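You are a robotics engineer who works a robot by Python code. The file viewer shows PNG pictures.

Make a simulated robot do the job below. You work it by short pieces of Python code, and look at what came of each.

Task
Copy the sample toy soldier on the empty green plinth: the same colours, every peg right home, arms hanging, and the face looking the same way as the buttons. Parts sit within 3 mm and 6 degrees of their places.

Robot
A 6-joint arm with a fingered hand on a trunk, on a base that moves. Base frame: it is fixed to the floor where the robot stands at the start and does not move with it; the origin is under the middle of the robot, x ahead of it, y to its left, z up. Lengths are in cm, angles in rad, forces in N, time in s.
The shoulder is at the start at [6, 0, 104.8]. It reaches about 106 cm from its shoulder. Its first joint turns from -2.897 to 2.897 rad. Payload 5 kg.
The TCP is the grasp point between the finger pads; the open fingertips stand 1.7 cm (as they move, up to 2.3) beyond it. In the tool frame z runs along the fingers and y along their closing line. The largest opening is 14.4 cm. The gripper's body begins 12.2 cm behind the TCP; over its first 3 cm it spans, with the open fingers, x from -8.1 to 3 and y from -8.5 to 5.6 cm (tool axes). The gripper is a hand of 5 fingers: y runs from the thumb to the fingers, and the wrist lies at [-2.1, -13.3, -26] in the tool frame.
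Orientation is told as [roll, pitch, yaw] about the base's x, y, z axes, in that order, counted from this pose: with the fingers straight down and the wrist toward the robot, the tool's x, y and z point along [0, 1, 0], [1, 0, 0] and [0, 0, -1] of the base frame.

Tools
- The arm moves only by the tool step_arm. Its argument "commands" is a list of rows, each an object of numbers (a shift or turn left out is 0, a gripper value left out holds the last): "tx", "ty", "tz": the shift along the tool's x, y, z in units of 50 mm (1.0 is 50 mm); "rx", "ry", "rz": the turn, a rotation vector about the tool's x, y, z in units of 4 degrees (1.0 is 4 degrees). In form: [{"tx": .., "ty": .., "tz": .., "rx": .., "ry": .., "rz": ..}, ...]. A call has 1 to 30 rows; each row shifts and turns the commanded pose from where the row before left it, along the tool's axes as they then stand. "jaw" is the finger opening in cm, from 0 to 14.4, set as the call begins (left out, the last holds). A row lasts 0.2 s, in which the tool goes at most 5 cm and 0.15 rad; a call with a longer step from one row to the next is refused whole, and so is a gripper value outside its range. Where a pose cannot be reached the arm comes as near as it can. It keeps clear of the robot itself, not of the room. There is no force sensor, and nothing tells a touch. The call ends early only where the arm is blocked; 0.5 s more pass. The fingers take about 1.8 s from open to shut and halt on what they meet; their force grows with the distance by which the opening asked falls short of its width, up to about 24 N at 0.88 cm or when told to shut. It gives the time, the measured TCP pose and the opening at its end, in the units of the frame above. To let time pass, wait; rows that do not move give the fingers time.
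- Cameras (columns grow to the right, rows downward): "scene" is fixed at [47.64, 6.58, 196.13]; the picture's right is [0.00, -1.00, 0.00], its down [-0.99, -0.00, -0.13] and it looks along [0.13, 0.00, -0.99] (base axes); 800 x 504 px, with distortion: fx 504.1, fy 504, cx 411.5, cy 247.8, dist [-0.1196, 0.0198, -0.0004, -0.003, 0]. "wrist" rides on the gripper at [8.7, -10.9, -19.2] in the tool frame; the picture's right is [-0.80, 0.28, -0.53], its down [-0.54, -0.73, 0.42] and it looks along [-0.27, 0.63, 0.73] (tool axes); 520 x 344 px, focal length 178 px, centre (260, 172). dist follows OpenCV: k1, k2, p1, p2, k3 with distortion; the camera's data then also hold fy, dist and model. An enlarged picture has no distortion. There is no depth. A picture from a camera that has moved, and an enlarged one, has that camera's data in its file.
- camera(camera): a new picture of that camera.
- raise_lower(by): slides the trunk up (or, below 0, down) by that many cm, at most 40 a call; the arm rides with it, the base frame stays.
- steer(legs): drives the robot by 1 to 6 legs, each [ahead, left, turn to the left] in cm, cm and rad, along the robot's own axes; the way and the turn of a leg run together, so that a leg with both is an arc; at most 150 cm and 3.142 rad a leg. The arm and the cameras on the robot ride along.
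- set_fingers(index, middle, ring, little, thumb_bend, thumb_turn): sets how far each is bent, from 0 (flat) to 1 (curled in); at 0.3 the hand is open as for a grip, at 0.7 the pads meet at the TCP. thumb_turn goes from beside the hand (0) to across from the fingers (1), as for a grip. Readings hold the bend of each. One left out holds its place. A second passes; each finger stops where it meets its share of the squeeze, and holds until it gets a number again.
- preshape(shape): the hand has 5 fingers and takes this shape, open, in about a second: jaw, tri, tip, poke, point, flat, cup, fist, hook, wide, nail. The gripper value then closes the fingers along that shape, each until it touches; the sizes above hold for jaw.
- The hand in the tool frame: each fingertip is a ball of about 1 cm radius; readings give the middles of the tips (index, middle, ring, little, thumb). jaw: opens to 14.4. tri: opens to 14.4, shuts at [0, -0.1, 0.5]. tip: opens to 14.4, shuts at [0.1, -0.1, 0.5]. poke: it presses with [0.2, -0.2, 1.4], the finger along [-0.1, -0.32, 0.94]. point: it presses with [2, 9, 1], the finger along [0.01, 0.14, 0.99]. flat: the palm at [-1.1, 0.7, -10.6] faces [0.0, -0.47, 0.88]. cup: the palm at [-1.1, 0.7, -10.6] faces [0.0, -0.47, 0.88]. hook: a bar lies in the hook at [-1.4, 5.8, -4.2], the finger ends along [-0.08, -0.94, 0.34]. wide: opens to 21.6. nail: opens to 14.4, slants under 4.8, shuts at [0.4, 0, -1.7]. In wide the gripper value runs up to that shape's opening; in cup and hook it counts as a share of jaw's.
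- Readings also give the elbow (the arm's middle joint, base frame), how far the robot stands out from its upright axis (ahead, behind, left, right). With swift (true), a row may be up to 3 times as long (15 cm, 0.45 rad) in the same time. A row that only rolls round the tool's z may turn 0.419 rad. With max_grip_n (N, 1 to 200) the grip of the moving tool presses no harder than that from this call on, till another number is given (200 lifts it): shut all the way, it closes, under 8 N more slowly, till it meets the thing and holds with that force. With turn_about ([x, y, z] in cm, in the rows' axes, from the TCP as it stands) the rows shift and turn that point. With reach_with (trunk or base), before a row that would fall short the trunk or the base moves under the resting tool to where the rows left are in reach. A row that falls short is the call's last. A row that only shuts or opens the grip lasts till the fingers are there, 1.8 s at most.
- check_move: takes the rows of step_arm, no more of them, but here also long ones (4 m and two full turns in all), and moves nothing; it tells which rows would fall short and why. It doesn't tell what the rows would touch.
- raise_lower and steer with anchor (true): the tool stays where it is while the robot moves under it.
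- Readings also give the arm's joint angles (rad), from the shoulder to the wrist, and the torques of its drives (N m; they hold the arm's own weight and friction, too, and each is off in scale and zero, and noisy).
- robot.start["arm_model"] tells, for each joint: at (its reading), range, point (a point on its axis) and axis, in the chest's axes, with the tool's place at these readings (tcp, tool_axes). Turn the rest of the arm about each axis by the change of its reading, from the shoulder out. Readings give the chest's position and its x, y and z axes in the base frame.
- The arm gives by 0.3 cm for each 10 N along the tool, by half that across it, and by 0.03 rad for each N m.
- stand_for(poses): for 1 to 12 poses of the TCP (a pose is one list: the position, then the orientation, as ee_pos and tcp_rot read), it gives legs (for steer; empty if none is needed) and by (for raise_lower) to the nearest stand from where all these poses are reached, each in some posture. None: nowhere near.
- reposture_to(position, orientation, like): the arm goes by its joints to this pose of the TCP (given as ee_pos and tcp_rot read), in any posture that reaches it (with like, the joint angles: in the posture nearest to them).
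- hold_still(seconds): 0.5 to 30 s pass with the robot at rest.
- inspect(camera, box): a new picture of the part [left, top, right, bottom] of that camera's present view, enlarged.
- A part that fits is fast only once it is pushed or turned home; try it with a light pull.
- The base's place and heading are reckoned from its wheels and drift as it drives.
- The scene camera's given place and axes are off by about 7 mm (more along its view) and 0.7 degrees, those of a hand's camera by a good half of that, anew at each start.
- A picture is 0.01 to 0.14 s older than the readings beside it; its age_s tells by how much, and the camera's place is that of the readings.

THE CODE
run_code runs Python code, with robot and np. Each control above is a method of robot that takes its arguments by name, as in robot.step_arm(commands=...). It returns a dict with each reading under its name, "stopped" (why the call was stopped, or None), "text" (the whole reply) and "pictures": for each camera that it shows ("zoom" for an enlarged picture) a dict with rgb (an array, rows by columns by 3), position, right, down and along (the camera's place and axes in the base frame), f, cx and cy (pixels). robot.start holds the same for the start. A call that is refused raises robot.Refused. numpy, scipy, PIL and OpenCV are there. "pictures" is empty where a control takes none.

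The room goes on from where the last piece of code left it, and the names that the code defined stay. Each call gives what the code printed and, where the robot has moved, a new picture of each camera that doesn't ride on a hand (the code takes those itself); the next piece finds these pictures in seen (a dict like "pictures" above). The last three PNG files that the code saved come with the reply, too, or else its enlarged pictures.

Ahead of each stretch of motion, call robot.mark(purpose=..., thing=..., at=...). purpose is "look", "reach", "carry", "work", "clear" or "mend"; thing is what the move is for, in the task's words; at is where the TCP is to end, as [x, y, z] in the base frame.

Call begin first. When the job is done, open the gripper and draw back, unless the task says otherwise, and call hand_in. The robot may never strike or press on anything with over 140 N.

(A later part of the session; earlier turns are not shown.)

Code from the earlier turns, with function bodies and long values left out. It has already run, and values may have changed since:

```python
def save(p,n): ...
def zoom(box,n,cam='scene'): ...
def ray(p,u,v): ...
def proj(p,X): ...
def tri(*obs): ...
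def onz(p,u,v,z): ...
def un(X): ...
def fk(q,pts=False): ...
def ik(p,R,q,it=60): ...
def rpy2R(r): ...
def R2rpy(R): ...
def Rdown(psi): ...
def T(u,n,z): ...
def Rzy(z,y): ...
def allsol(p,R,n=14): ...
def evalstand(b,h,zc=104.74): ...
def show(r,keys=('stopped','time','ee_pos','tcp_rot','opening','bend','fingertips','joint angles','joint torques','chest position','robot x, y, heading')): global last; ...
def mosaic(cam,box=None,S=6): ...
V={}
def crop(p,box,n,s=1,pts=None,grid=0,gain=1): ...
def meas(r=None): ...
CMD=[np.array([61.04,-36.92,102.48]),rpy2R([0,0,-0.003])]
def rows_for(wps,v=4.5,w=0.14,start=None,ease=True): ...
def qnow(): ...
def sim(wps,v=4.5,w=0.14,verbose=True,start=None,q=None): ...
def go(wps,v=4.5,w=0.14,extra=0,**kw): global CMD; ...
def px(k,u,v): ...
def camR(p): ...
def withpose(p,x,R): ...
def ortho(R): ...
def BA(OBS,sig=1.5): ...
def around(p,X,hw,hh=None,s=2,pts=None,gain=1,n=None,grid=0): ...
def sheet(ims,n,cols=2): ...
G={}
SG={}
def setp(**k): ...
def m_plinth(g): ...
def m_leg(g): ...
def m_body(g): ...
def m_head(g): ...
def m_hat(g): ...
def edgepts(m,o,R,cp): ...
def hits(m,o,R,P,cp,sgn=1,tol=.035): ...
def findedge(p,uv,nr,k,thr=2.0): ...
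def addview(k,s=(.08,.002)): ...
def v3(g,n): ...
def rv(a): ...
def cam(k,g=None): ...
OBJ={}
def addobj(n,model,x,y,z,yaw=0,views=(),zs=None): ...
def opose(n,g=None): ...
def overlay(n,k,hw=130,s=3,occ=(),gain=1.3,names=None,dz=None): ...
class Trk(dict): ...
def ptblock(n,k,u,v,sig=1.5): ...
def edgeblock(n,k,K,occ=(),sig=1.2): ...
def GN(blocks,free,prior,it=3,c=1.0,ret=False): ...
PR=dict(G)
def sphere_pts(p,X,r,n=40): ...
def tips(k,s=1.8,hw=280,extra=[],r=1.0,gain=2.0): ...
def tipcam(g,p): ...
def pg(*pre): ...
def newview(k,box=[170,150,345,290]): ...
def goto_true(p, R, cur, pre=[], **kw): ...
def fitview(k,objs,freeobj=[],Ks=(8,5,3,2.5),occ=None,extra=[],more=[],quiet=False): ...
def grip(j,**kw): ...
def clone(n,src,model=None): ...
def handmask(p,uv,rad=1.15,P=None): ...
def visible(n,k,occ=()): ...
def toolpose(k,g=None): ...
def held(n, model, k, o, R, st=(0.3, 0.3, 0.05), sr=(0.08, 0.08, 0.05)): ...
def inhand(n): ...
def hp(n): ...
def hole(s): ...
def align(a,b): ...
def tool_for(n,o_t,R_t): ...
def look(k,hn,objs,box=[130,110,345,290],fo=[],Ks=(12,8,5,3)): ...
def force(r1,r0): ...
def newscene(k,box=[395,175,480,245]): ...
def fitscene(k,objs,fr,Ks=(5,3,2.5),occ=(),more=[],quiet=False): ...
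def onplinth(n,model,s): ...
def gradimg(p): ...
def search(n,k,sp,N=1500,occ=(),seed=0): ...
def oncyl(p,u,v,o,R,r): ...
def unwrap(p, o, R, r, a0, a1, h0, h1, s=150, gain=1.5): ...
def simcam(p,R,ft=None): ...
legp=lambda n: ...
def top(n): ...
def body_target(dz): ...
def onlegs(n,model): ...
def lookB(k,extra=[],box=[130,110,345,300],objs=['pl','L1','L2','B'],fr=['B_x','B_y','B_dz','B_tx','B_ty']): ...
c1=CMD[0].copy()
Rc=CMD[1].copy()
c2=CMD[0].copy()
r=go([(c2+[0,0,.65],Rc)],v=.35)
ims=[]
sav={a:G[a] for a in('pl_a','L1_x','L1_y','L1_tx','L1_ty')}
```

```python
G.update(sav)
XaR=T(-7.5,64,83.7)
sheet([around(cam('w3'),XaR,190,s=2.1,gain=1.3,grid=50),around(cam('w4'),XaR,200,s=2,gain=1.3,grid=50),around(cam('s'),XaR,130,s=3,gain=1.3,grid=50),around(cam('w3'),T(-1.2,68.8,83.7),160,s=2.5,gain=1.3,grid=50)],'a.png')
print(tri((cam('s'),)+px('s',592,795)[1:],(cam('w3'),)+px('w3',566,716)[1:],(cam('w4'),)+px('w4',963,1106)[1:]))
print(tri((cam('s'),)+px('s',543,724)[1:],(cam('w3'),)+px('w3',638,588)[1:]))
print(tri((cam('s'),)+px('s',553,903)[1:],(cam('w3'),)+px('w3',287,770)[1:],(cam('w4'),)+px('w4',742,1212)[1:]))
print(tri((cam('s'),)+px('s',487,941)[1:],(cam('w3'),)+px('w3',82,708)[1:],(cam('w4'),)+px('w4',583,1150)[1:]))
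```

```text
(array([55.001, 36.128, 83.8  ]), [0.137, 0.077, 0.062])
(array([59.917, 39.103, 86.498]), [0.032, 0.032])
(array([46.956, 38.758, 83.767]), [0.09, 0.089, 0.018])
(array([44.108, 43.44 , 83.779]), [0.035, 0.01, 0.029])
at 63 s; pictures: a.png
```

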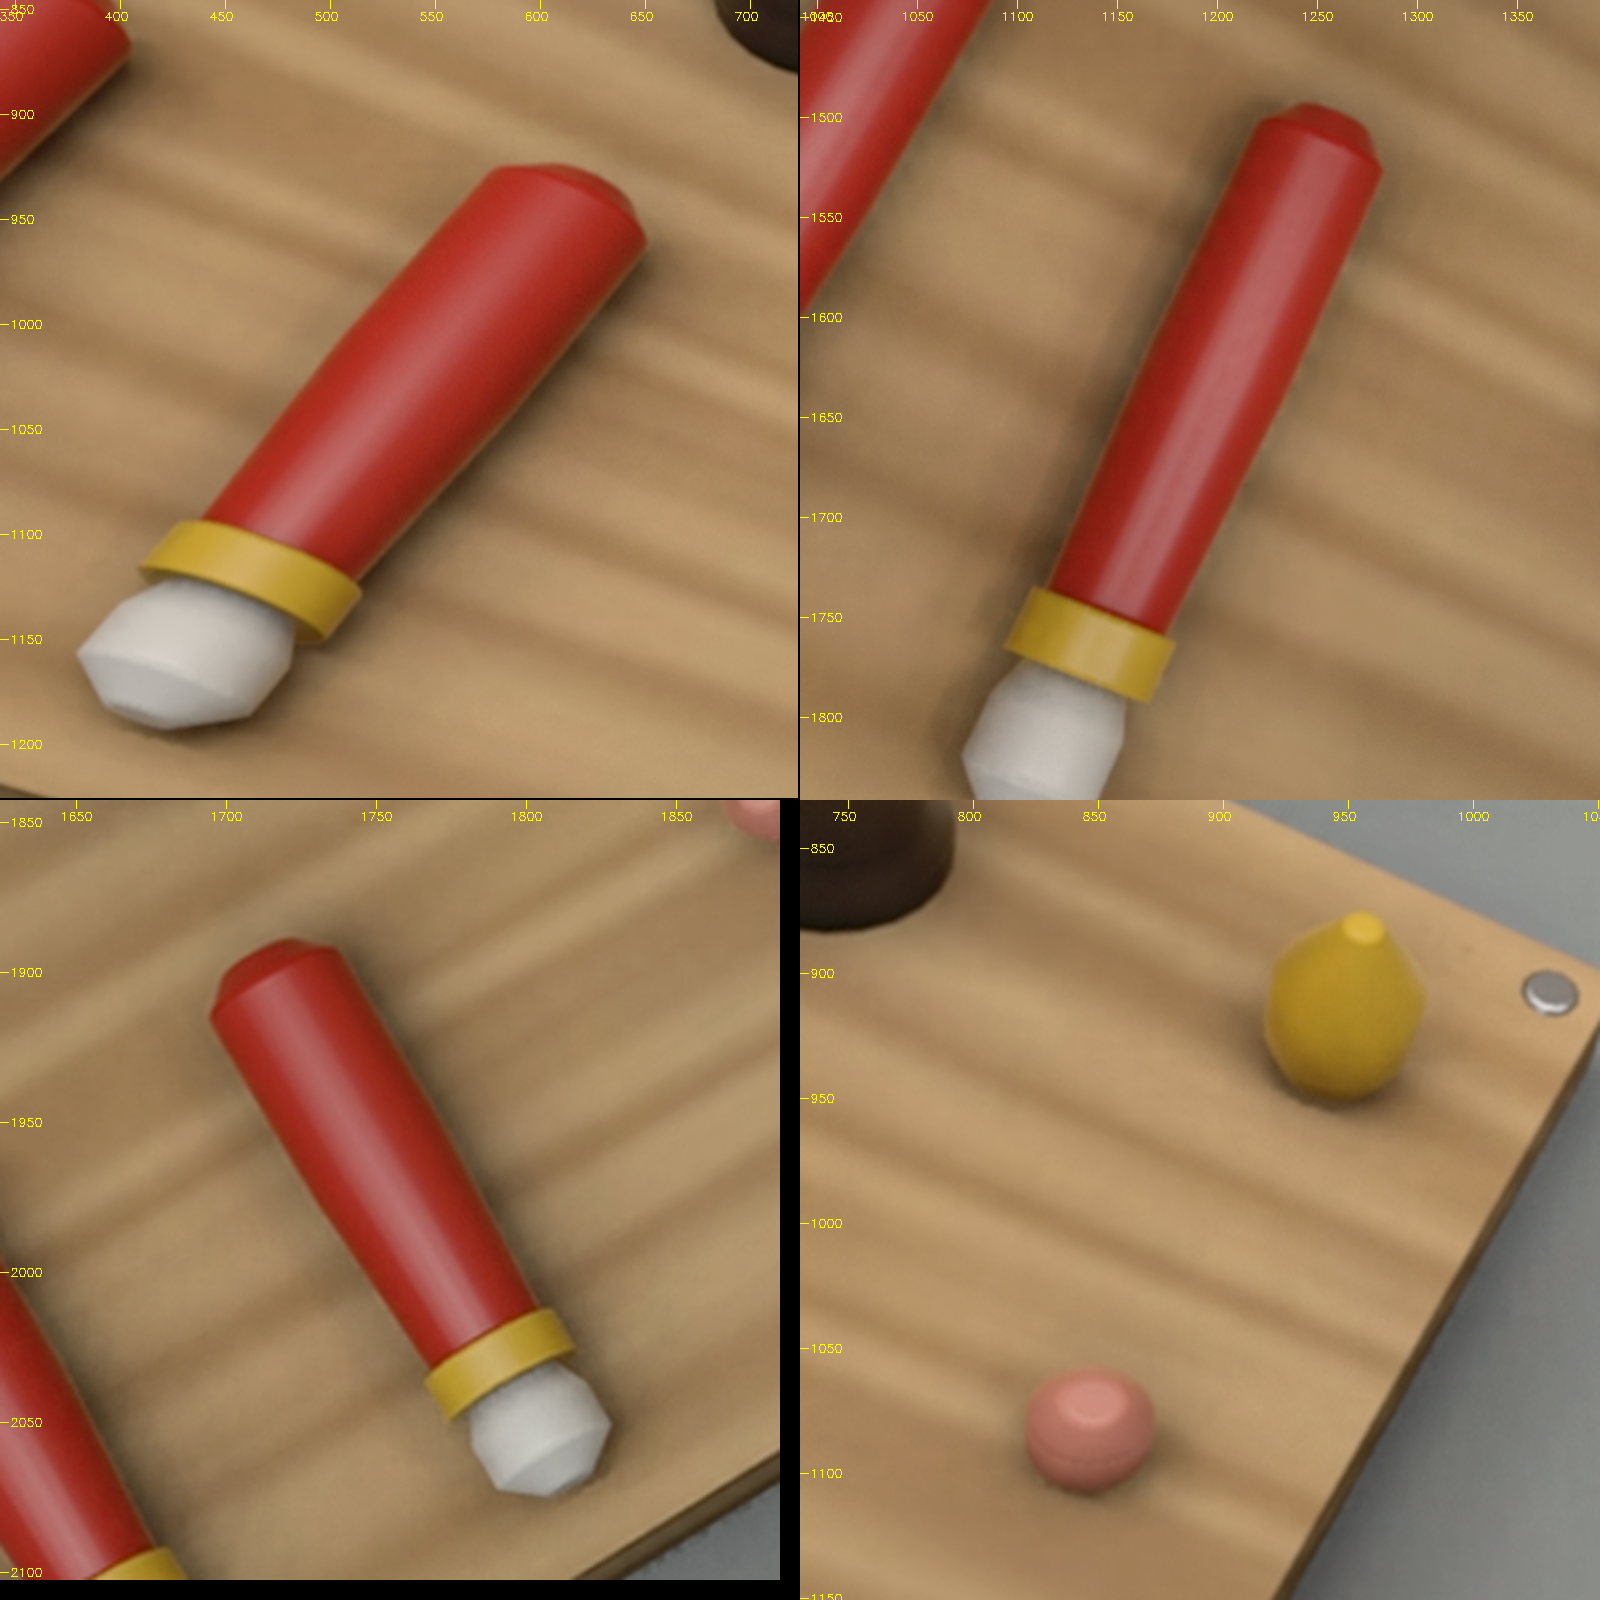

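```python
def setpp(**k):
    setp(**k)
    for n in k:PR[n]=G[n]
setpp(a_r0=(.9,.1),a_ht=(.45,.2),a_rt=(.55,.15),a_r1=(.93,.1),a_h1=(2.5,.5),a_r2=(.75,.1),a_h2=(5.5,.4),a_rc=(.9,.1),a_h3=(6.05,.4),a_r4=(.8,.1),a_h4=(6.5,.3),a_r5=(.85,.1),a_h5=(7.1,.4),a_r6=(.4,.15),a_h6=(7.6,.4))
def m_arm(g):
    pr=[(g['a_r6'],-g['a_h6']),(g['a_r5'],-g['a_h5']),(g['a_r4'],-g['a_h4']),(.58,-g['a_h3']-.001),(g['a_rc'],-g['a_h3']),(g['a_rc'],-g['a_h2']),(g['a_r2'],-g['a_h2']+.001),(g['a_r1'],-g['a_h1']),(g['a_r0'],0),(g['a_rt'],g['a_ht'])]
    return dict(prof=pr,circ=[pr[0],pr[4],pr[5],pr[8],pr[9]],sil=[0,1,4,6,7,8],small=True)
setpp(n_r0=(.55,.1),n_r1=(.68,.1),n_h1=(.4,.2),n_r2=(.6,.1),n_h2=(.95,.2),n_r3=(.35,.1),n_h=(1.45,.3))
def m_nose(g):
    pr=[(g['n_r0'],0),(g['n_r1'],g['n_h1']),(g['n_r2'],g['n_h2']),(g['n_r3'],g['n_h'])]
    return dict(prof=pr,circ=[pr[0]+(0,'sil'),pr[1]+(0,'sil'),pr[2]+(0,'sil'),pr[3]],sil=[0,1,2],small=True)
setpp(f_r0=(.45,.15),f_r1=(.87,.1),f_h1=(1.1,.3),f_r2=(.72,.1),f_h2=(2.3,.3),f_r3=(.2,.05),f_h=(3.65,.3))
def m_plume(g):
    pr=[(g['f_r0'],0),(g['f_r1'],g['f_h1']),(g['f_r2'],g['f_h2']),(g['f_r3'],g['f_h'])]
    return dict(prof=pr,circ=[pr[0]+(0,'sil'),pr[1]+(0,'sil'),pr[2]+(0,'sil'),pr[3]],sil=[0,1,2],small=True)
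def addobj2(n,*a,**k):
    addobj(n,*a,**k)
    for s in('_x','_y','_a','_tx','_ty','_dz'):PR[n+s]=G[n+s]
RA0=np.stack([[0,0,-1.],[0,1.,0],[1.,0,0]],1)
for n,hc in(('aR',np.array([46.96,38.76,0])),('aL',np.array([44.11,43.44,0]))):
    az=np.radians(31.2);o=hc+6.85*np.array([np.cos(az),np.sin(az),0])
    addobj2(n,m_arm,o[0],o[1],'zb',az,['s','w3','w4']);OBJ[n]['R0']=RA0;G[n+'_dz']=PR[n+'_dz']=.95
addobj2('nose',m_nose,54.85,36.05,'zb',0,['s','w3','w4']);addobj2('plume',m_plume,59.9,39.1,'zb',0,['s','w3'])
def rep():
    sheet([overlay('aR','w3',190,1.4),overlay('aR','w4',200,1.3),overlay('aR','s',130,2),overlay('aL','w3',220,1.2),overlay('nose','w3',55,4.8),overlay('nose','w4',55,4.8),overlay('nose','s',44,6),overlay('plume','w3',66,4),overlay('plume','s',44,6)],'a.png',3)
fr=[k for k in G if k.startswith(('a_','n_','f_'))]+[n+s for n in('aR','aL') for s in('_x','_y','_a','_dz','_tx','_ty')]+['nose_x','nose_y','plume_x','plume_y']
for K in(9,6,4,3,2.5):
    EB=[b for b in(edgeblock(n,k,K) for n in('aR','aL','nose','plume') for k in OBJ[n]['views']) if b]
    sd=GN(EB,fr,PR,it=3,c=max(.6,K/4))
print([(b.name,round(float(np.median(np.abs(b(G)))*b.sig),2)) for b in EB]);print({k:(round(float(G[k]),3),round(float(sd[k]),3)) for k in fr})
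for n in('aR','aL'):print(opose(n)[0],opose(n)[1][:,2])
rep()
```

```text
[(('aR', 's'), 0.39), (('aR', 'w3'), 0.29), (('aR', 'w4'), 0.28), (('aL', 's'), 0.38), (('aL', 'w3'), 0.29), (('aL', 'w4'), 0.3), (('nose', 's'), 0.3), (('nose', 'w3'), 0.47), (('nose', 'w4'), 0.92), (('plume', 's'), 0.37), (('plume', 'w3'), 0.25)]
{'a_r0': (0.873, 0.006), 'a_ht': (0.281, 0.012), 'a_rt': (0.746, 0.016), 'a_r1': (0.887, 0.006), 'a_h1': (2.731, 0.151), 'a_r2': (0.74, 0.006), 'a_h2': (5.525, 0.007), 'a_rc': (0.875, 0.002), 'a_h3': (6.13, 0.007), 'a_r4': (0.78, 0.005), 'a_h4': (6.499, 0.3), 'a_r5': (0.78, 0.005), 'a_h5': (7.132, 0.01), 'a_r6': (0.291, 0.005), 'a_h6': (7.528, 0.007), 'n_r0': (0.565, 0.006), 'n_r1': (0.649, 0.006), 'n_h1': (0.471, 0.038), 'n_r2': (0.621, 0.01), 'n_h2': (1.011, 0.038), 'n_r3': (0.309, 0.004), 'n_h': (1.506, 0.017), 'f_r0': (0.747, 0.011), 'f_r1': (0.835, 0.007), 'f_h1': (0.979, 0.084), 'f_r2': (0.839, 0.008), 'f_h2': (1.826, 0.04), 'f_r3': (0.203, 0.004), 'f_h': (3.335, 0.024), 'aR_x': (52.76, 0.006), 'aR_y': (42.402, 0.006), 'aR_a': (0.559, 0.001), 'aR_dz': (0.842, 0.014), 'aR_tx': (-0.002, 0.042), 'aR_ty': (-0.004, 0.027), 'aL_x': (49.845, 0.006), 'aL_y': (47.057, 0.006), 'aL_a': (0.559, 0.001), 'aL_dz': (0.858, 0.013), 'aL_tx': (-0.015, 0.04), 'aL_ty': (-0.013, 0.025), 'nose_x': (54.956, 0.004), 'nose_y': (36.131, 0.004), 'plume_x': (60.043, 0.008), 'plume_y': (39.335, 0.01)}
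[52.76  42.402 83.632] [0.848 0.531 0.002]
[49.845 47.057 83.648] [0.848 0.531 0.003]
at 63 s; pictures: a.png
```

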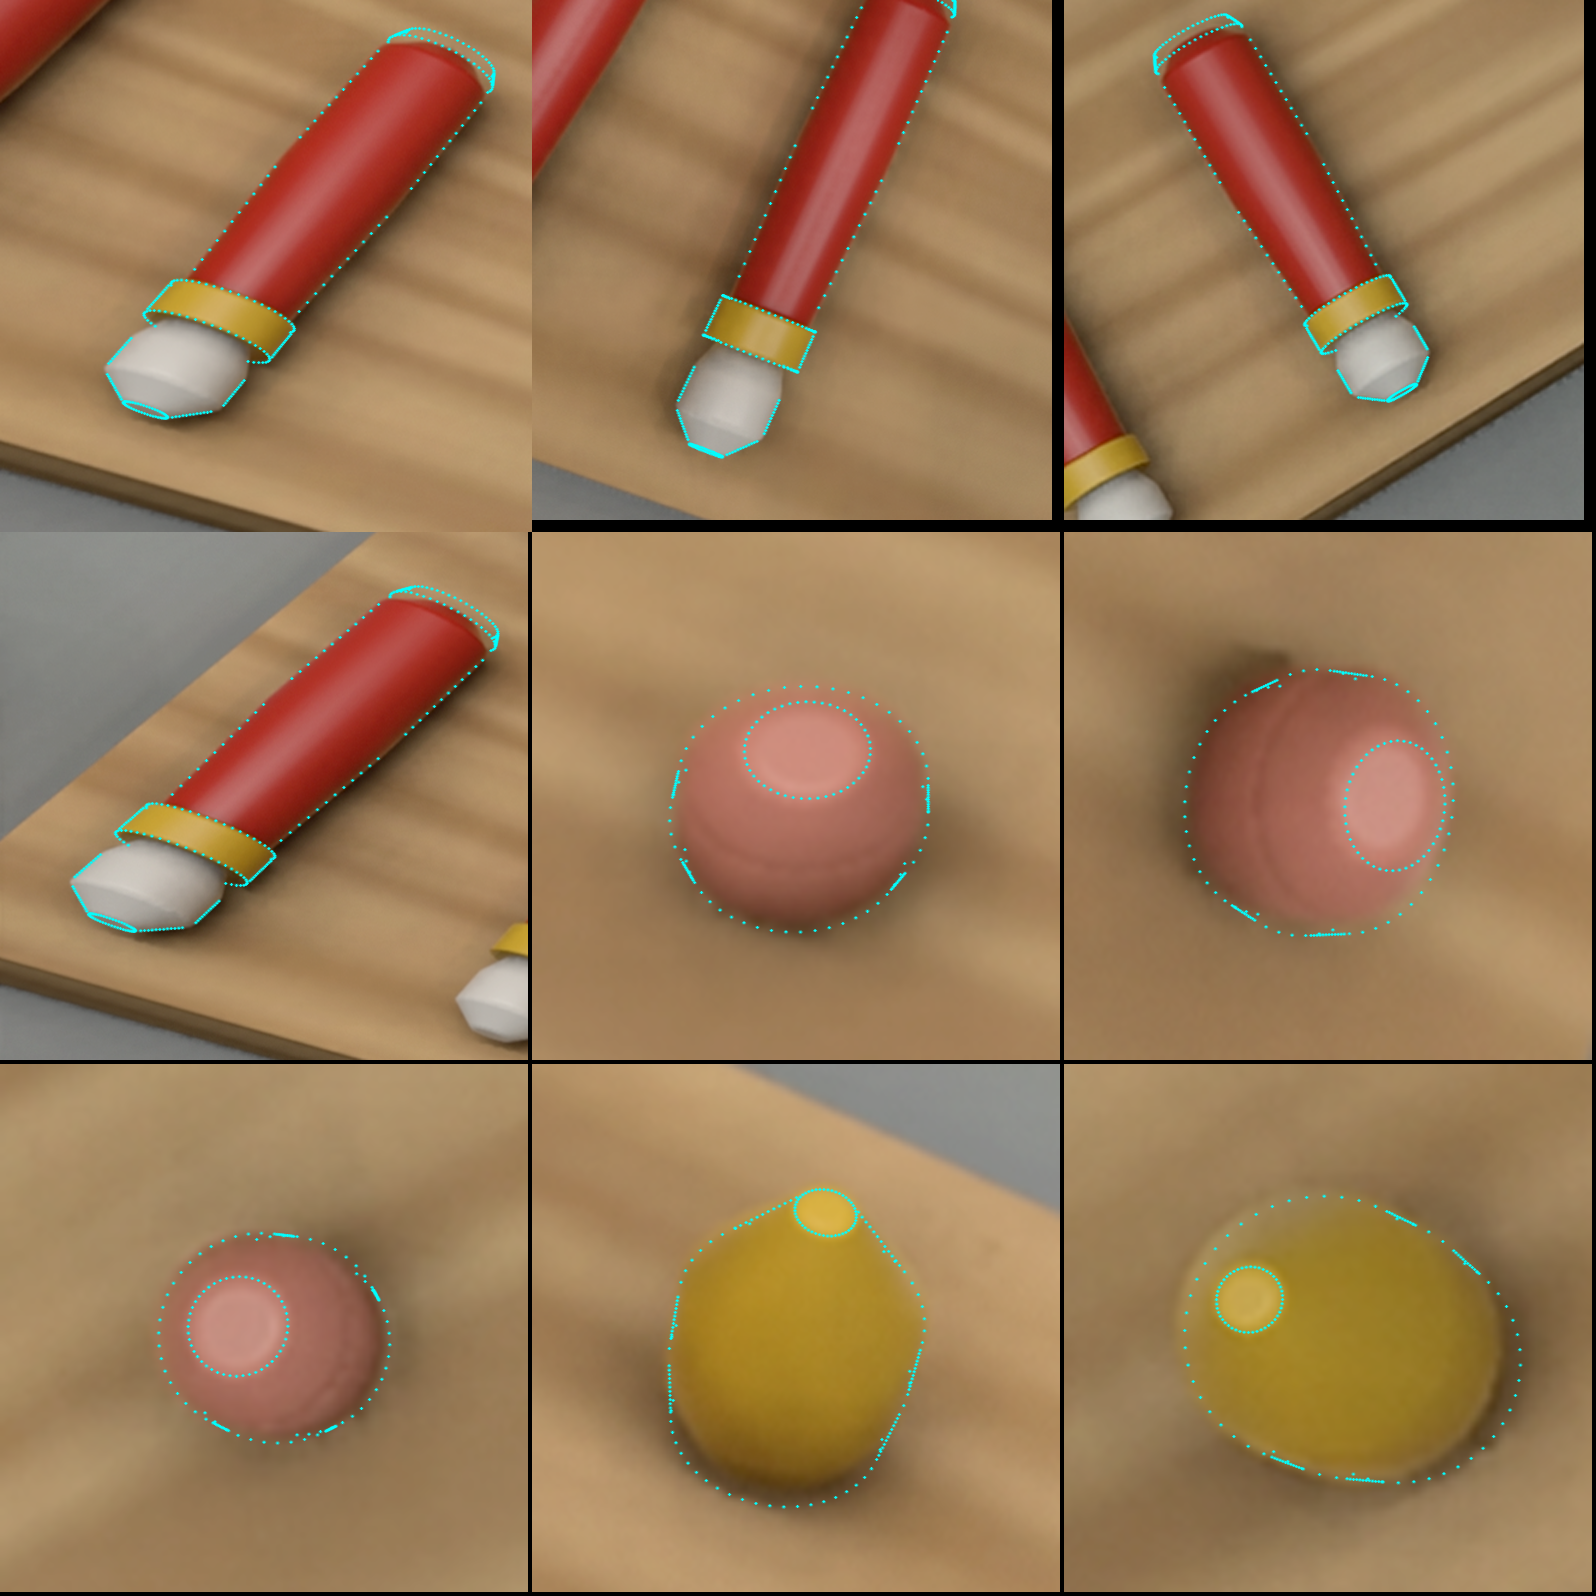

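```python
for n in('aR','aL'):
    G[n+'_x']-=.33*.848;G[n+'_y']-=.33*.531
for a in('a_h1','a_h2','a_h3','a_h4','a_h5','a_h6'):G[a]-=.33;PR[a]=G[a]
G['a_ht']=.4;G['a_rt']=.5
G['f_r0']=.45;G['f_h1']=.9
# the sample
def samp(n,model,fn,views,**pr):
    OBJ[n]=dict(m=model,pose=fn,views=views);setpp(**pr)
o=onz(cam('s'),700+2*432,250+2*434,87.1);print(o)
setpp(S_x=(o[0],1),S_y=(o[1],1),S_z=(84.9,.3),S_a=(np.radians(122),.1))
def SP(g,x,y,z,R=np.eye(3)):
    Rs=rv([0,0,g['S_a']]);return np.array([g['S_x'],g['S_y'],g['S_z']])+Rs@np.array([x,y,z]),Rs@R
samp('Spl',m_plinth,lambda g:SP(g,0,0,0),['s','w3'])
samp('SB',m_body,lambda g:SP(g,0,0,g['S_hb']),['s','w3'],S_hb=(9.15,.2))
samp('SH',m_head,lambda g:SP(g,0,0,g['S_hh']),['s','w3'],S_hh=(17.1,.2))
samp('ST',m_hat,lambda g:SP(g,0,0,g['S_ht']),['s','w4'],S_ht=(21.5,.2))
samp('SF',m_plume,lambda g:SP(g,0,0,g['S_hf']),['s'],S_hf=(25.7,.2))
samp('SA1',m_arm,lambda g:SP(g,g['S_ax'],0,g['S_ah']),['s','w3'],S_ax=(4.0,.3),S_ah=(16.1,.3))
samp('SA2',m_arm,lambda g:SP(g,-g['S_ax'],0,g['S_ah']),['s','w3'])
samp('SN',m_nose,lambda g:SP(g,0,g['S_ny'],g['S_nh'],rv([-np.pi/2,0,0])),['s','w3','w4'],S_ny=(2.4,.2),S_nh=(19.3,.3))
SN=['Spl','SB','SH','ST','SF','SA1','SA2','SN']
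def srep():sheet([overlay('SB','w3',330,1.2,names=SN,occ=SN,dz=2),overlay('SB','s',280,1.4,names=SN,occ=SN,dz=6),overlay('SN','w4',160,2.4,names=['SH','SN','ST'],occ=SN),overlay('SN','s',100,3.9,names=['SH','SN','ST'],occ=SN)],'b.png',2)
fs=[k for k in G if k.startswith('S_')]
for K in(10,7,5):
    EB=[b for b in(edgeblock(n,k,K,SN) for n in SN for k in OBJ[n]['views']) if b]
    sd=GN(EB,fs,PR,it=3,c=max(.6,K/4))
for K in(5,4,3,2.5):
    EB=[b for b in(edgeblock(n,k,K) for n in('aR','aL','nose','plume') for k in OBJ[n]['views']) if b]+[b for b in(edgeblock(n,k,K,SN) for n in SN for k in OBJ[n]['views']) if b]
    sd=GN(EB,fr+fs,PR,it=3,c=max(.6,K/4))
print([(b.name,round(float(np.median(np.abs(b(G)))*b.sig),2)) for b in EB]);print({k:(round(float(G[k]),3),round(float(sd[k]),3)) for k in fr+fs})
rep();srep()
```

```text
[81.782 47.961 87.1  ]
[(('aR', 's'), 0.27), (('aR', 'w3'), 0.3), (('aR', 'w4'), 0.3), (('aL', 's'), 0.27), (('aL', 'w3'), 0.36), (('aL', 'w4'), 0.26), (('nose', 's'), 0.37), (('nose', 'w3'), 0.18), (('nose', 'w4'), 0.69), (('plume', 's'), 0.22), (('plume', 'w3'), 0.25), (('Spl', 's'), 0.46), (('Spl', 'w3'), 0.33), (('SB', 's'), 0.36), (('SB', 'w3'), 0.49), (('SH', 's'), 0.64), (('SH', 'w3'), 1.16), (('ST', 's'), 0.27), (('ST', 'w4'), 0.63), (('SF', 's'), 0.29), (('SA1', 's'), 0.33), (('SA1', 'w3'), 0.4), (('SA2', 's'), 0.38), (('SA2', 'w3'), 0.44), (('SN', 's'), 1.03), (('SN', 'w3'), 0.56), (('SN', 'w4'), 0.49)]
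{'a_r0': (0.876, 0.003), 'a_ht': (0.398, 0.005), 'a_rt': (0.503, 0.004), 'a_r1': (0.873, 0.005), 'a_h1': (2.67, 0.135), 'a_r2': (0.735, 0.006), 'a_h2': (5.263, 0.005), 'a_rc': (0.871, 0.002), 'a_h3': (5.867, 0.004), 'a_r4': (0.775, 0.006), 'a_h4': (6.17, 0.3), 'a_r5': (0.78, 0.005), 'a_h5': (6.872, 0.008), 'a_r6': (0.293, 0.005), 'a_h6': (7.267, 0.004), 'n_r0': (0.585, 0.005), 'n_r1': (0.614, 0.005), 'n_h1': (0.189, 0.04), 'n_r2': (0.609, 0.006), 'n_h2': (0.994, 0.022), 'n_r3': (0.309, 0.004), 'n_h': (1.427, 0.014), 'f_r0': (0.618, 0.011), 'f_r1': (0.841, 0.006), 'f_h1': (0.722, 0.034), 'f_r2': (0.843, 0.007), 'f_h2': (1.923, 0.033), 'f_r3': (0.209, 0.003), 'f_h': (3.286, 0.023), 'aR_x': (52.539, 0.004), 'aR_y': (42.265, 0.004), 'aR_a': (0.56, 0.001), 'aR_dz': (0.877, 0.009), 'aR_tx': (0.004, 0.042), 'aR_ty': (-0.006, 0.027), 'aL_x': (49.624, 0.004), 'aL_y': (46.919, 0.004), 'aL_a': (0.56, 0.001), 'aL_dz': (0.88, 0.009), 'aL_tx': (0.003, 0.042), 'aL_ty': (-0.006, 0.027), 'nose_x': (54.97, 0.003), 'nose_y': (36.157, 0.003), 'plume_x': (60.058, 0.008), 'plume_y': (39.356, 0.009), 'S_x': (81.665, 0.003), 'S_y': (48.164, 0.002), 'S_z': (85.146, 0.008), 'S_a': (2.132, 0.001), 'S_hb': (9.23, 0.009), 'S_hh': (16.813, 0.011), 'S_ht': (21.612, 0.009), 'S_hf': (25.876, 0.025), 'S_ax': (3.848, 0.002), 'S_ah': (16.076, 0.009), 'S_ny': (2.488, 0.014), 'S_nh': (19.122, 0.011)}
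at 63 s; pictures: a.png, b.png
```

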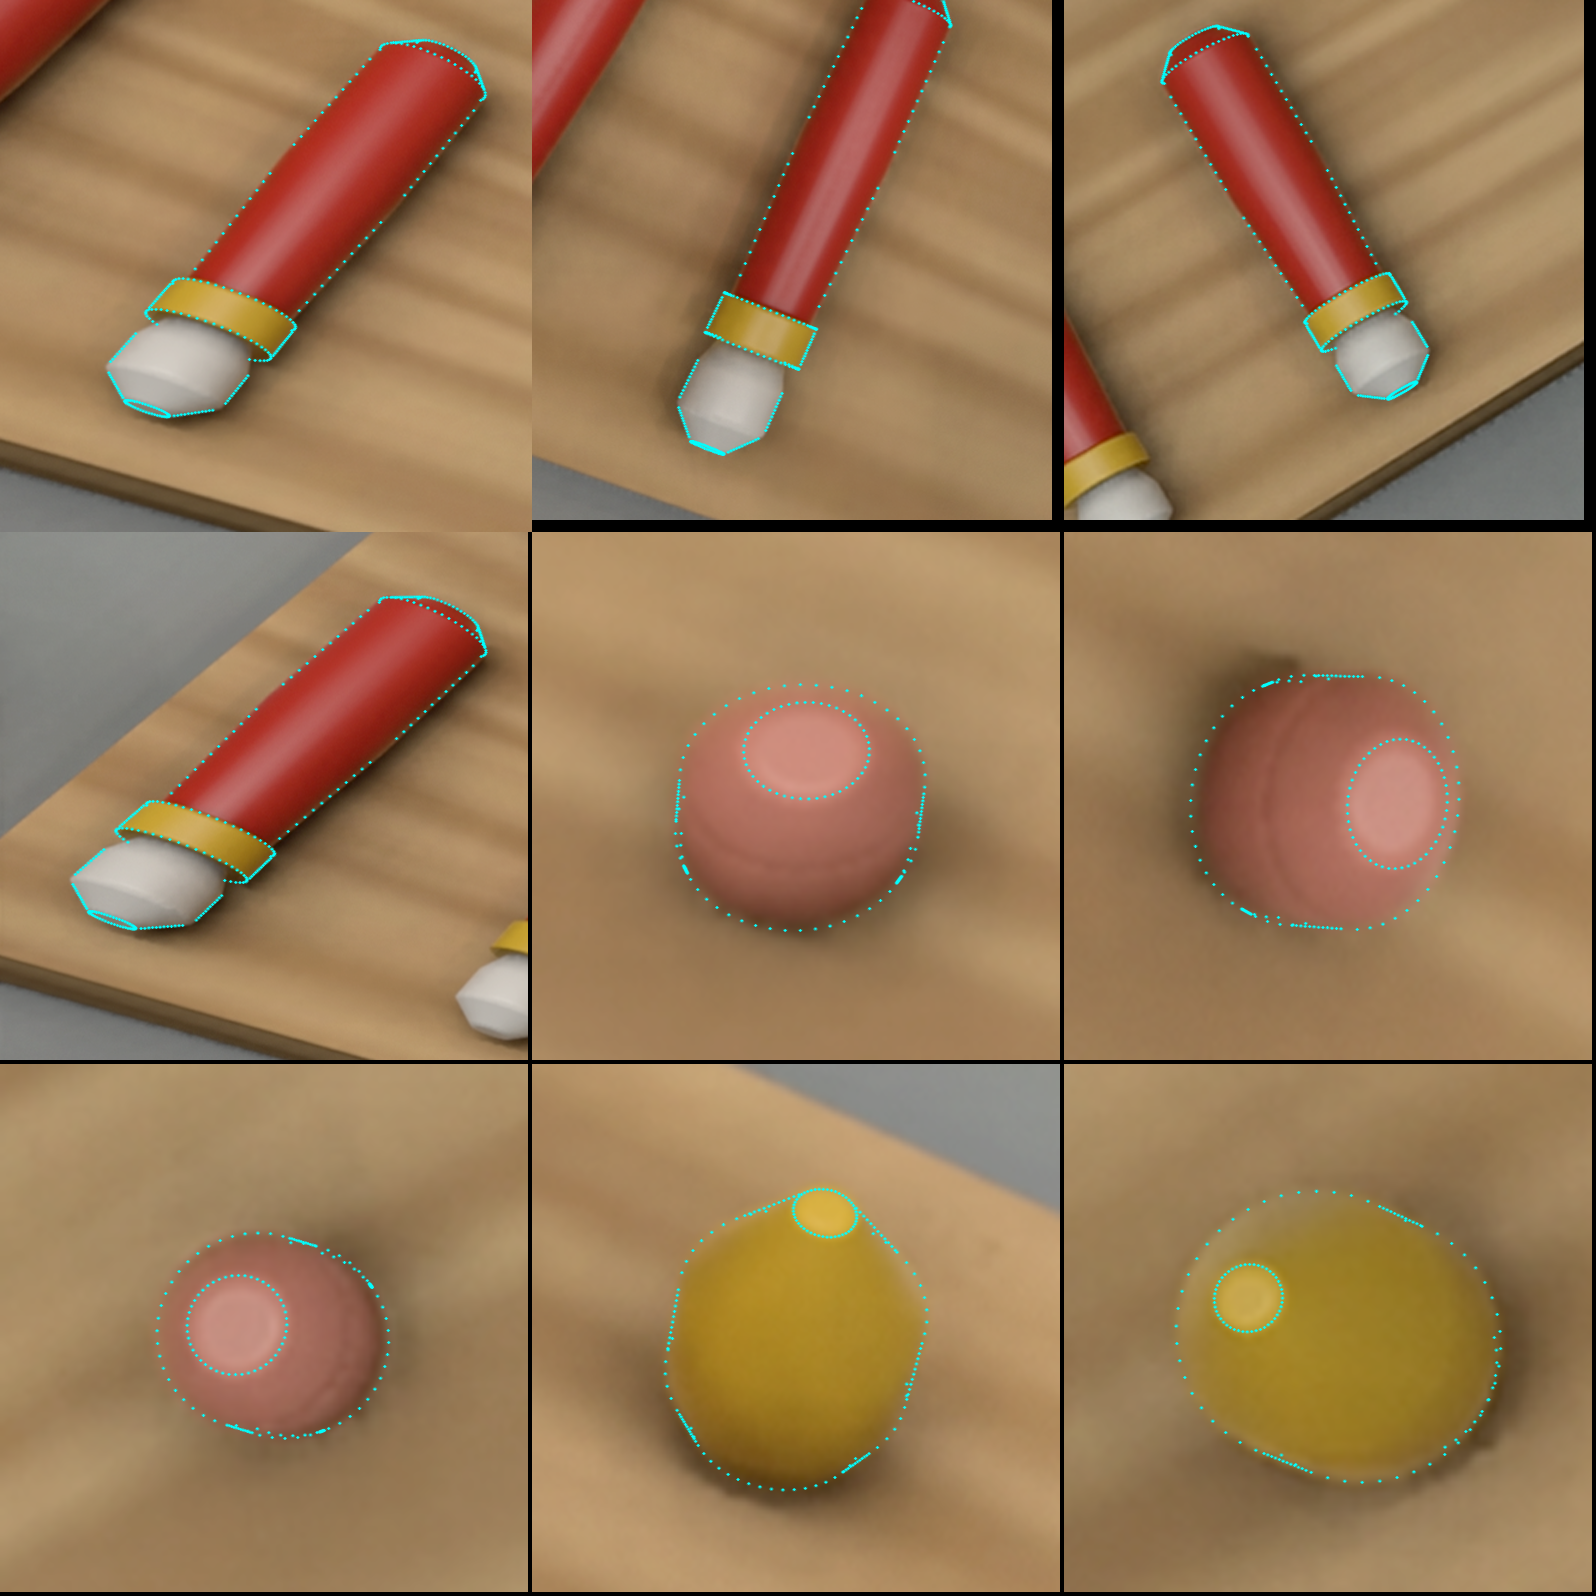

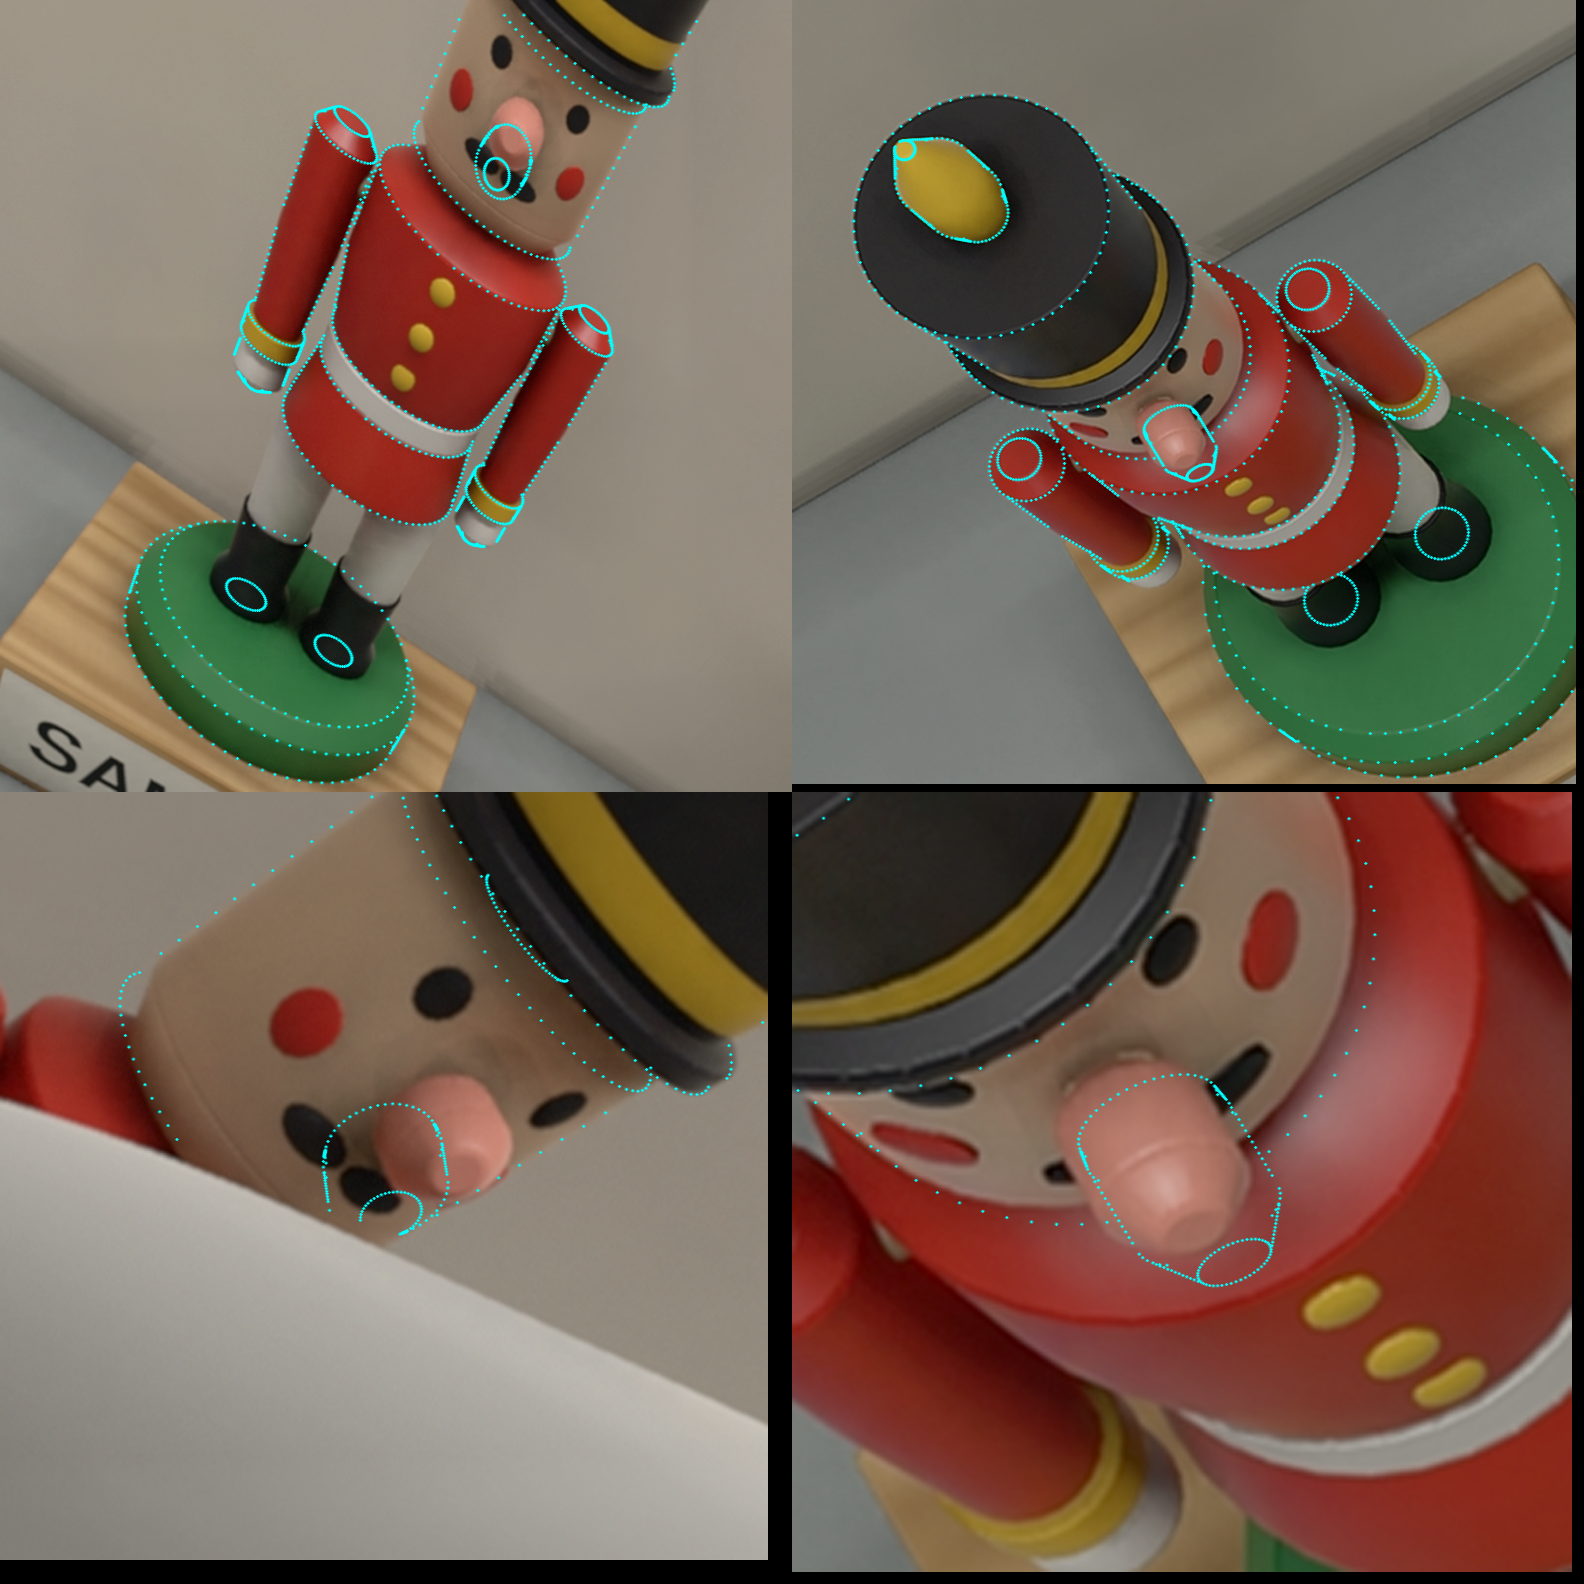

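```python
G['S_hh']=PR['S_hh']=17.23;G['S_nh']=PR['S_nh']=19.65;G['S_ny']=PR['S_ny']=2.4
setpp(n_r0=(.45,.1),n_r1=(.63,.1),n_h1=(.3,.2),n_r2=(.6,.1),n_h2=(.95,.2),n_r3=(.31,.1),n_h=(1.45,.3))
fn=['S_hh','S_nh','S_ny','nose_x','nose_y']+[k for k in G if k.startswith('n_')]
for K in(6,4,3,2.5):
    EB=[b for b in(edgeblock(n,k,K) for n in('nose',) for k in OBJ[n]['views']) if b]+[b for b in(edgeblock(n,k,K,SN) for n in('SH','SN') for k in OBJ[n]['views']) if b]
    sd=GN(EB,fn if K<5 else fn[:3],PR,it=3,c=max(.6,K/4))
print({k:(round(float(G[k]),3),round(float(sd[k]),3)) for k in fn})
oh,Rh_=opose('head')
sheet([overlay('SN','w4',130,2.4,names=['SH','SN','ST'],occ=SN),overlay('SN','s',80,3.9,names=['SH','SN','ST'],occ=SN),overlay('SN','w3',100,3,names=['SH','SN','ST'],occ=SN),unwrap(cam('w3'),*opose('SH'),2.4,25,155,0,4.4,110)],'a.png',2)
sheet([unwrap(cam('w3'),oh,Rh_,2.4,40,170,0,4.4,140),unwrap(cam('s'),oh,Rh_,2.4,40,170,0,4.4,140)],'b.png',2)
```

```text
{'S_hh': (17.22, 0.008), 'S_nh': (19.815, 0.005), 'S_ny': (2.539, 0.011), 'nose_x': (54.978, 0.003), 'nose_y': (36.17, 0.003), 'n_r0': (0.473, 0.008), 'n_r1': (0.618, 0.004), 'n_h1': (0.317, 0.018), 'n_r2': (0.608, 0.005), 'n_h2': (0.999, 0.017), 'n_r3': (0.309, 0.003), 'n_h': (1.343, 0.011)}
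at 63 s; pictures: a.png, b.png
```

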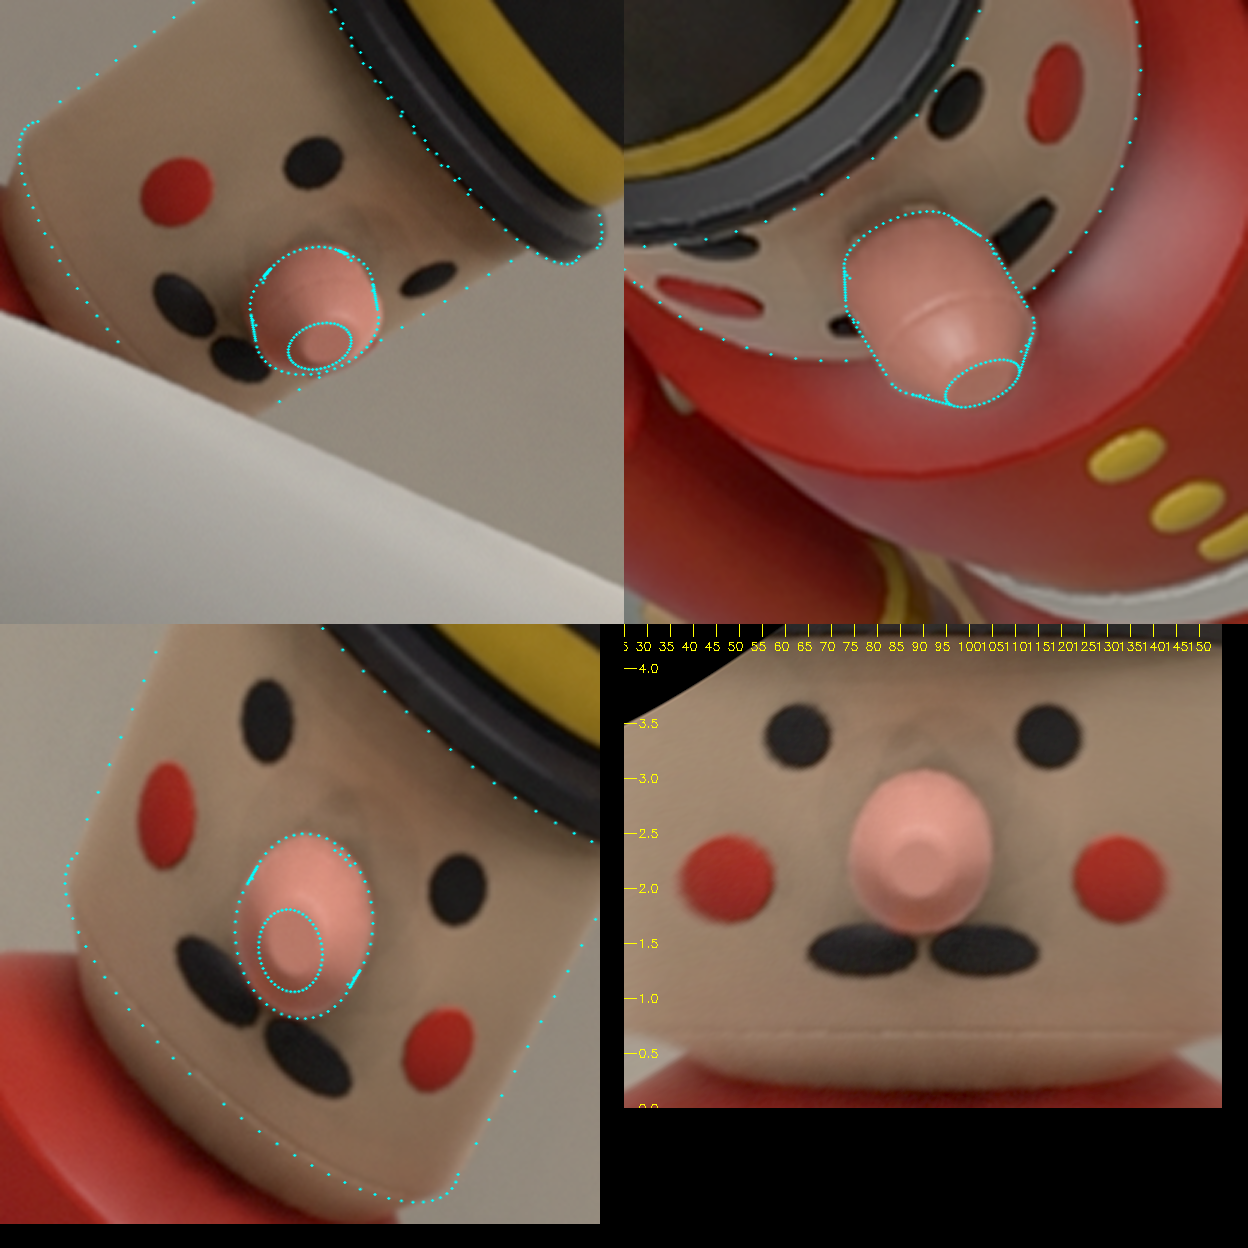

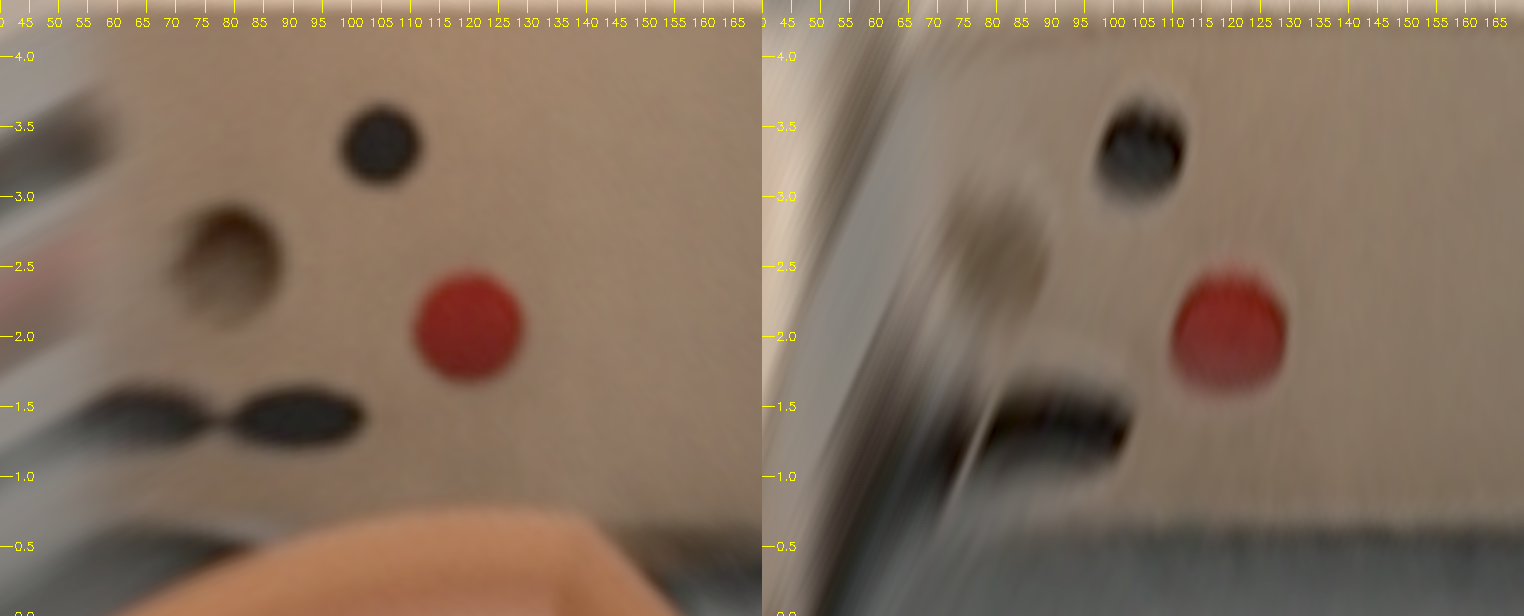

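```python
oh=opose('head')[0]
def rel(X):d=X-oh;return np.hypot(d[0],d[1]).round(1),np.degrees(np.arctan2(d[1],d[0])).round(0),X[2].round(1)
cs,c1_=cam('s'),cam('w1')
for nm,a,b in(('post far corner',(1286,416),(1092,670)),('post near corner',(1298,434),(1090,700)),('tenon',(1326,521),(1036,820))):
    X,e=tri((cs,)+px('s',*a)[1:],(c1_,)+b);print(nm,X,e,rel(X))
for a in((1285,450),(1313,480),(1260,410),(1292,470)):print(a,rel(onz(cs,*px('s',*a)[1:],83.8)))
Rg=Rdown(-35);pgh=np.array([oh[0],oh[1],83.75])-Rg@np.array([0.15,-.3,0])
c0=CMD[0].copy();Rc=CMD[1].copy()
w1_=[(c0+[0,0,2],Rc),(c0+[6,-8,1.5],Rdown(-42)),(pgh+[-1,1.5,8],Rg),(pgh+[0,0,4],Rg)]
Q=sim(w1_)
w2_=[(pgh+[0,0,4],Rg),(pgh+[-4,2,14],Rdown(-10)),(np.array([71,-3,104]),Rdown(85)),(np.array([69.3,.3,102]),Rdown(99))]
Q=sim(w2_,start=(pgh,Rg),q=Q[-1,:6]);print(Q[:,:6])
```

```text
post far corner [ 84.078 -16.742  83.793] [0.02, 0.02] (np.float64(7.4), np.float64(114.0), np.float64(83.8))
post near corner [ 82.577 -17.574  83.882] [0.022, 0.022] (np.float64(7.4), np.float64(127.0), np.float64(83.9))
tenon [ 75.551 -19.386  84.473] [0.002, 0.002] (np.float64(12.2), np.float64(161.0), np.float64(84.5))
(1285, 450) (np.float64(9.0), np.float64(130.0), np.float64(83.8))
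(1313, 480) (np.float64(9.4), np.float64(149.0), np.float64(83.8))
(1260, 410) (np.float64(9.1), np.float64(106.0), np.float64(83.8))
(1292, 470) (np.float64(9.7), np.float64(139.0), np.float64(83.8))
rows 10 max err 0.00 max dq 0.11 min|q5| 0.57 end [ 0.052  0.474  1.72  -0.882  0.571  0.989]
rows 19 max err 0.00 max dq 0.29 min|q5| 0.50 end [-0.046  0.28   1.625  0.163  1.643 -2.357]
[[ 0.052  0.474  1.72  -0.882  0.571  0.989]
 [ 0.07   0.402  1.759 -0.743  0.525  0.777]
 [ 0.089  0.337  1.786 -0.567  0.501  0.519]
 [ 0.11   0.278  1.801 -0.373  0.505  0.231]
 [ 0.131  0.226  1.804 -0.192  0.541 -0.058]
 [ 0.14   0.197  1.827 -0.002  0.554 -0.35 ]
 [ 0.147  0.176  1.841  0.157  0.597 -0.627]
 [ 0.152  0.161  1.846  0.272  0.664 -0.872]
 [ 0.155  0.152  1.844  0.345  0.747 -1.083]
 [ 0.154  0.148  1.836  0.385  0.839 -1.266]
 [ 0.15   0.149  1.821  0.4    0.938 -1.427]
 [ 0.141  0.154  1.801  0.396  1.039 -1.572]
 [ 0.127  0.163  1.777  0.377  1.142 -1.704]
 [ 0.109  0.175  1.749  0.349  1.244 -1.827]
 [ 0.087  0.19   1.718  0.312  1.346 -1.945]
 [ 0.06   0.206  1.684  0.269  1.447 -2.057]
 [ 0.029  0.224  1.648  0.22   1.546 -2.167]
 [-0.007  0.251  1.637  0.193  1.595 -2.264]
 [-0.046  0.28   1.625  0.163  1.643 -2.357]]
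at 63 s; pictures: none, as the robot has not moved
```

```python
robot.mark(purpose='reach',thing='head',at=pgh.tolist())
r=go([(c0+[0,0,.8],Rc)]+w1_,jaw=7.2)
newview('w28',[100,110,345,320])
fitview('w28',['head'],Ks=(14,8,5,3))
x,R=toolpose('w28');print(x,R2rpy(R),'head in tool',R.T@(oh-x))
newscene('s4')
def fitstack(k,objs=['pl','L1','L2','B'],extra=[],quiet=False):
    for a in('pl_x','pl_y','pl_a'):PR[a]=G[a]
    fitscene(k,objs,['pl_x','pl_y','pl_a']+legp('L1')+legp('L2')+legp('B')+extra,occ=objs,Ks=(6,4,3,2.5),quiet=quiet)
G['B_dz']=PR['B_dz']=.09;SG['B_dz']=.03
fitstack('s4')
sheet([overlay('head','w28',300,1.3,gain=1.4),overlay('B','s4',195,2,names=['pl','L1','L2','B'],occ=['L1','L2','B'],dz=1)],'a.png',2)
sheet([unwrap(cam('w28'),*opose('head'),2.4,30,160,0,4.4,130),unwrap(cam('s4'),*opose('B'),2.88,-10,150,3,7.4,100)],'b.png',2)
```

```text
stopped None
time 66.7
ee_pos [87.23, -23.83, 87.65]
tcp_rot [-0.004, -0.002, -0.608]
opening 7.17
joint angles [0.054, 0.468, 0.0, 1.726, -0.887, 0.569, 0.99]
joint torques [-0.87, -31.09, 1.3, -16.37, -1.15, -1.01, 0.1]
cmd [ 87.249 -23.751  87.75 ] meas-cmd [-0.019 -0.079 -0.1  ] [-0.004  0.001  0.003] chest z 104.79
[(('head', 'w28'), 226, 0.19)]
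{'w28_t0': (-0.144, 0.007), 'w28_t1': (-0.05, 0.014), 'w28_t2': (0.042, 0.023), 'w28_r0': (-0.0, 0.001), 'w28_r1': (0.0, 0.001), 'w28_r2': (0.0, 0.002)}
[ 87.188 -23.941  87.665] [-0.003 -0.001 -0.606] head in tool [ 0.361 -0.362  7.481]
[(('pl', 's4'), 167, 0.13), (('L1', 's4'), 86, 0.12), (('B', 's4'), 373, 0.27)]
{'pl_x': (69.319, 0.006), 'pl_y': (0.27, 0.005), 'pl_a': (-1.021, 0.019), 'L1_x': (-0.008, 0.011), 'L1_y': (-0.001, 0.03), 'L1_tx': (-0.0, 0.003), 'L1_ty': (0.005, 0.005), 'L2_x': (0.0, 0.03), 'L2_y': (0.0, 0.03), 'L2_tx': (0.0, 0.02), 'L2_ty': (0.0, 0.02), 'B_x': (-0.003, 0.011), 'B_y': (-0.007, 0.01), 'B_tx': (0.001, 0.001), 'B_ty': (0.0, 0.001)}
at 67 s; pictures: scene, a.png, b.png
```

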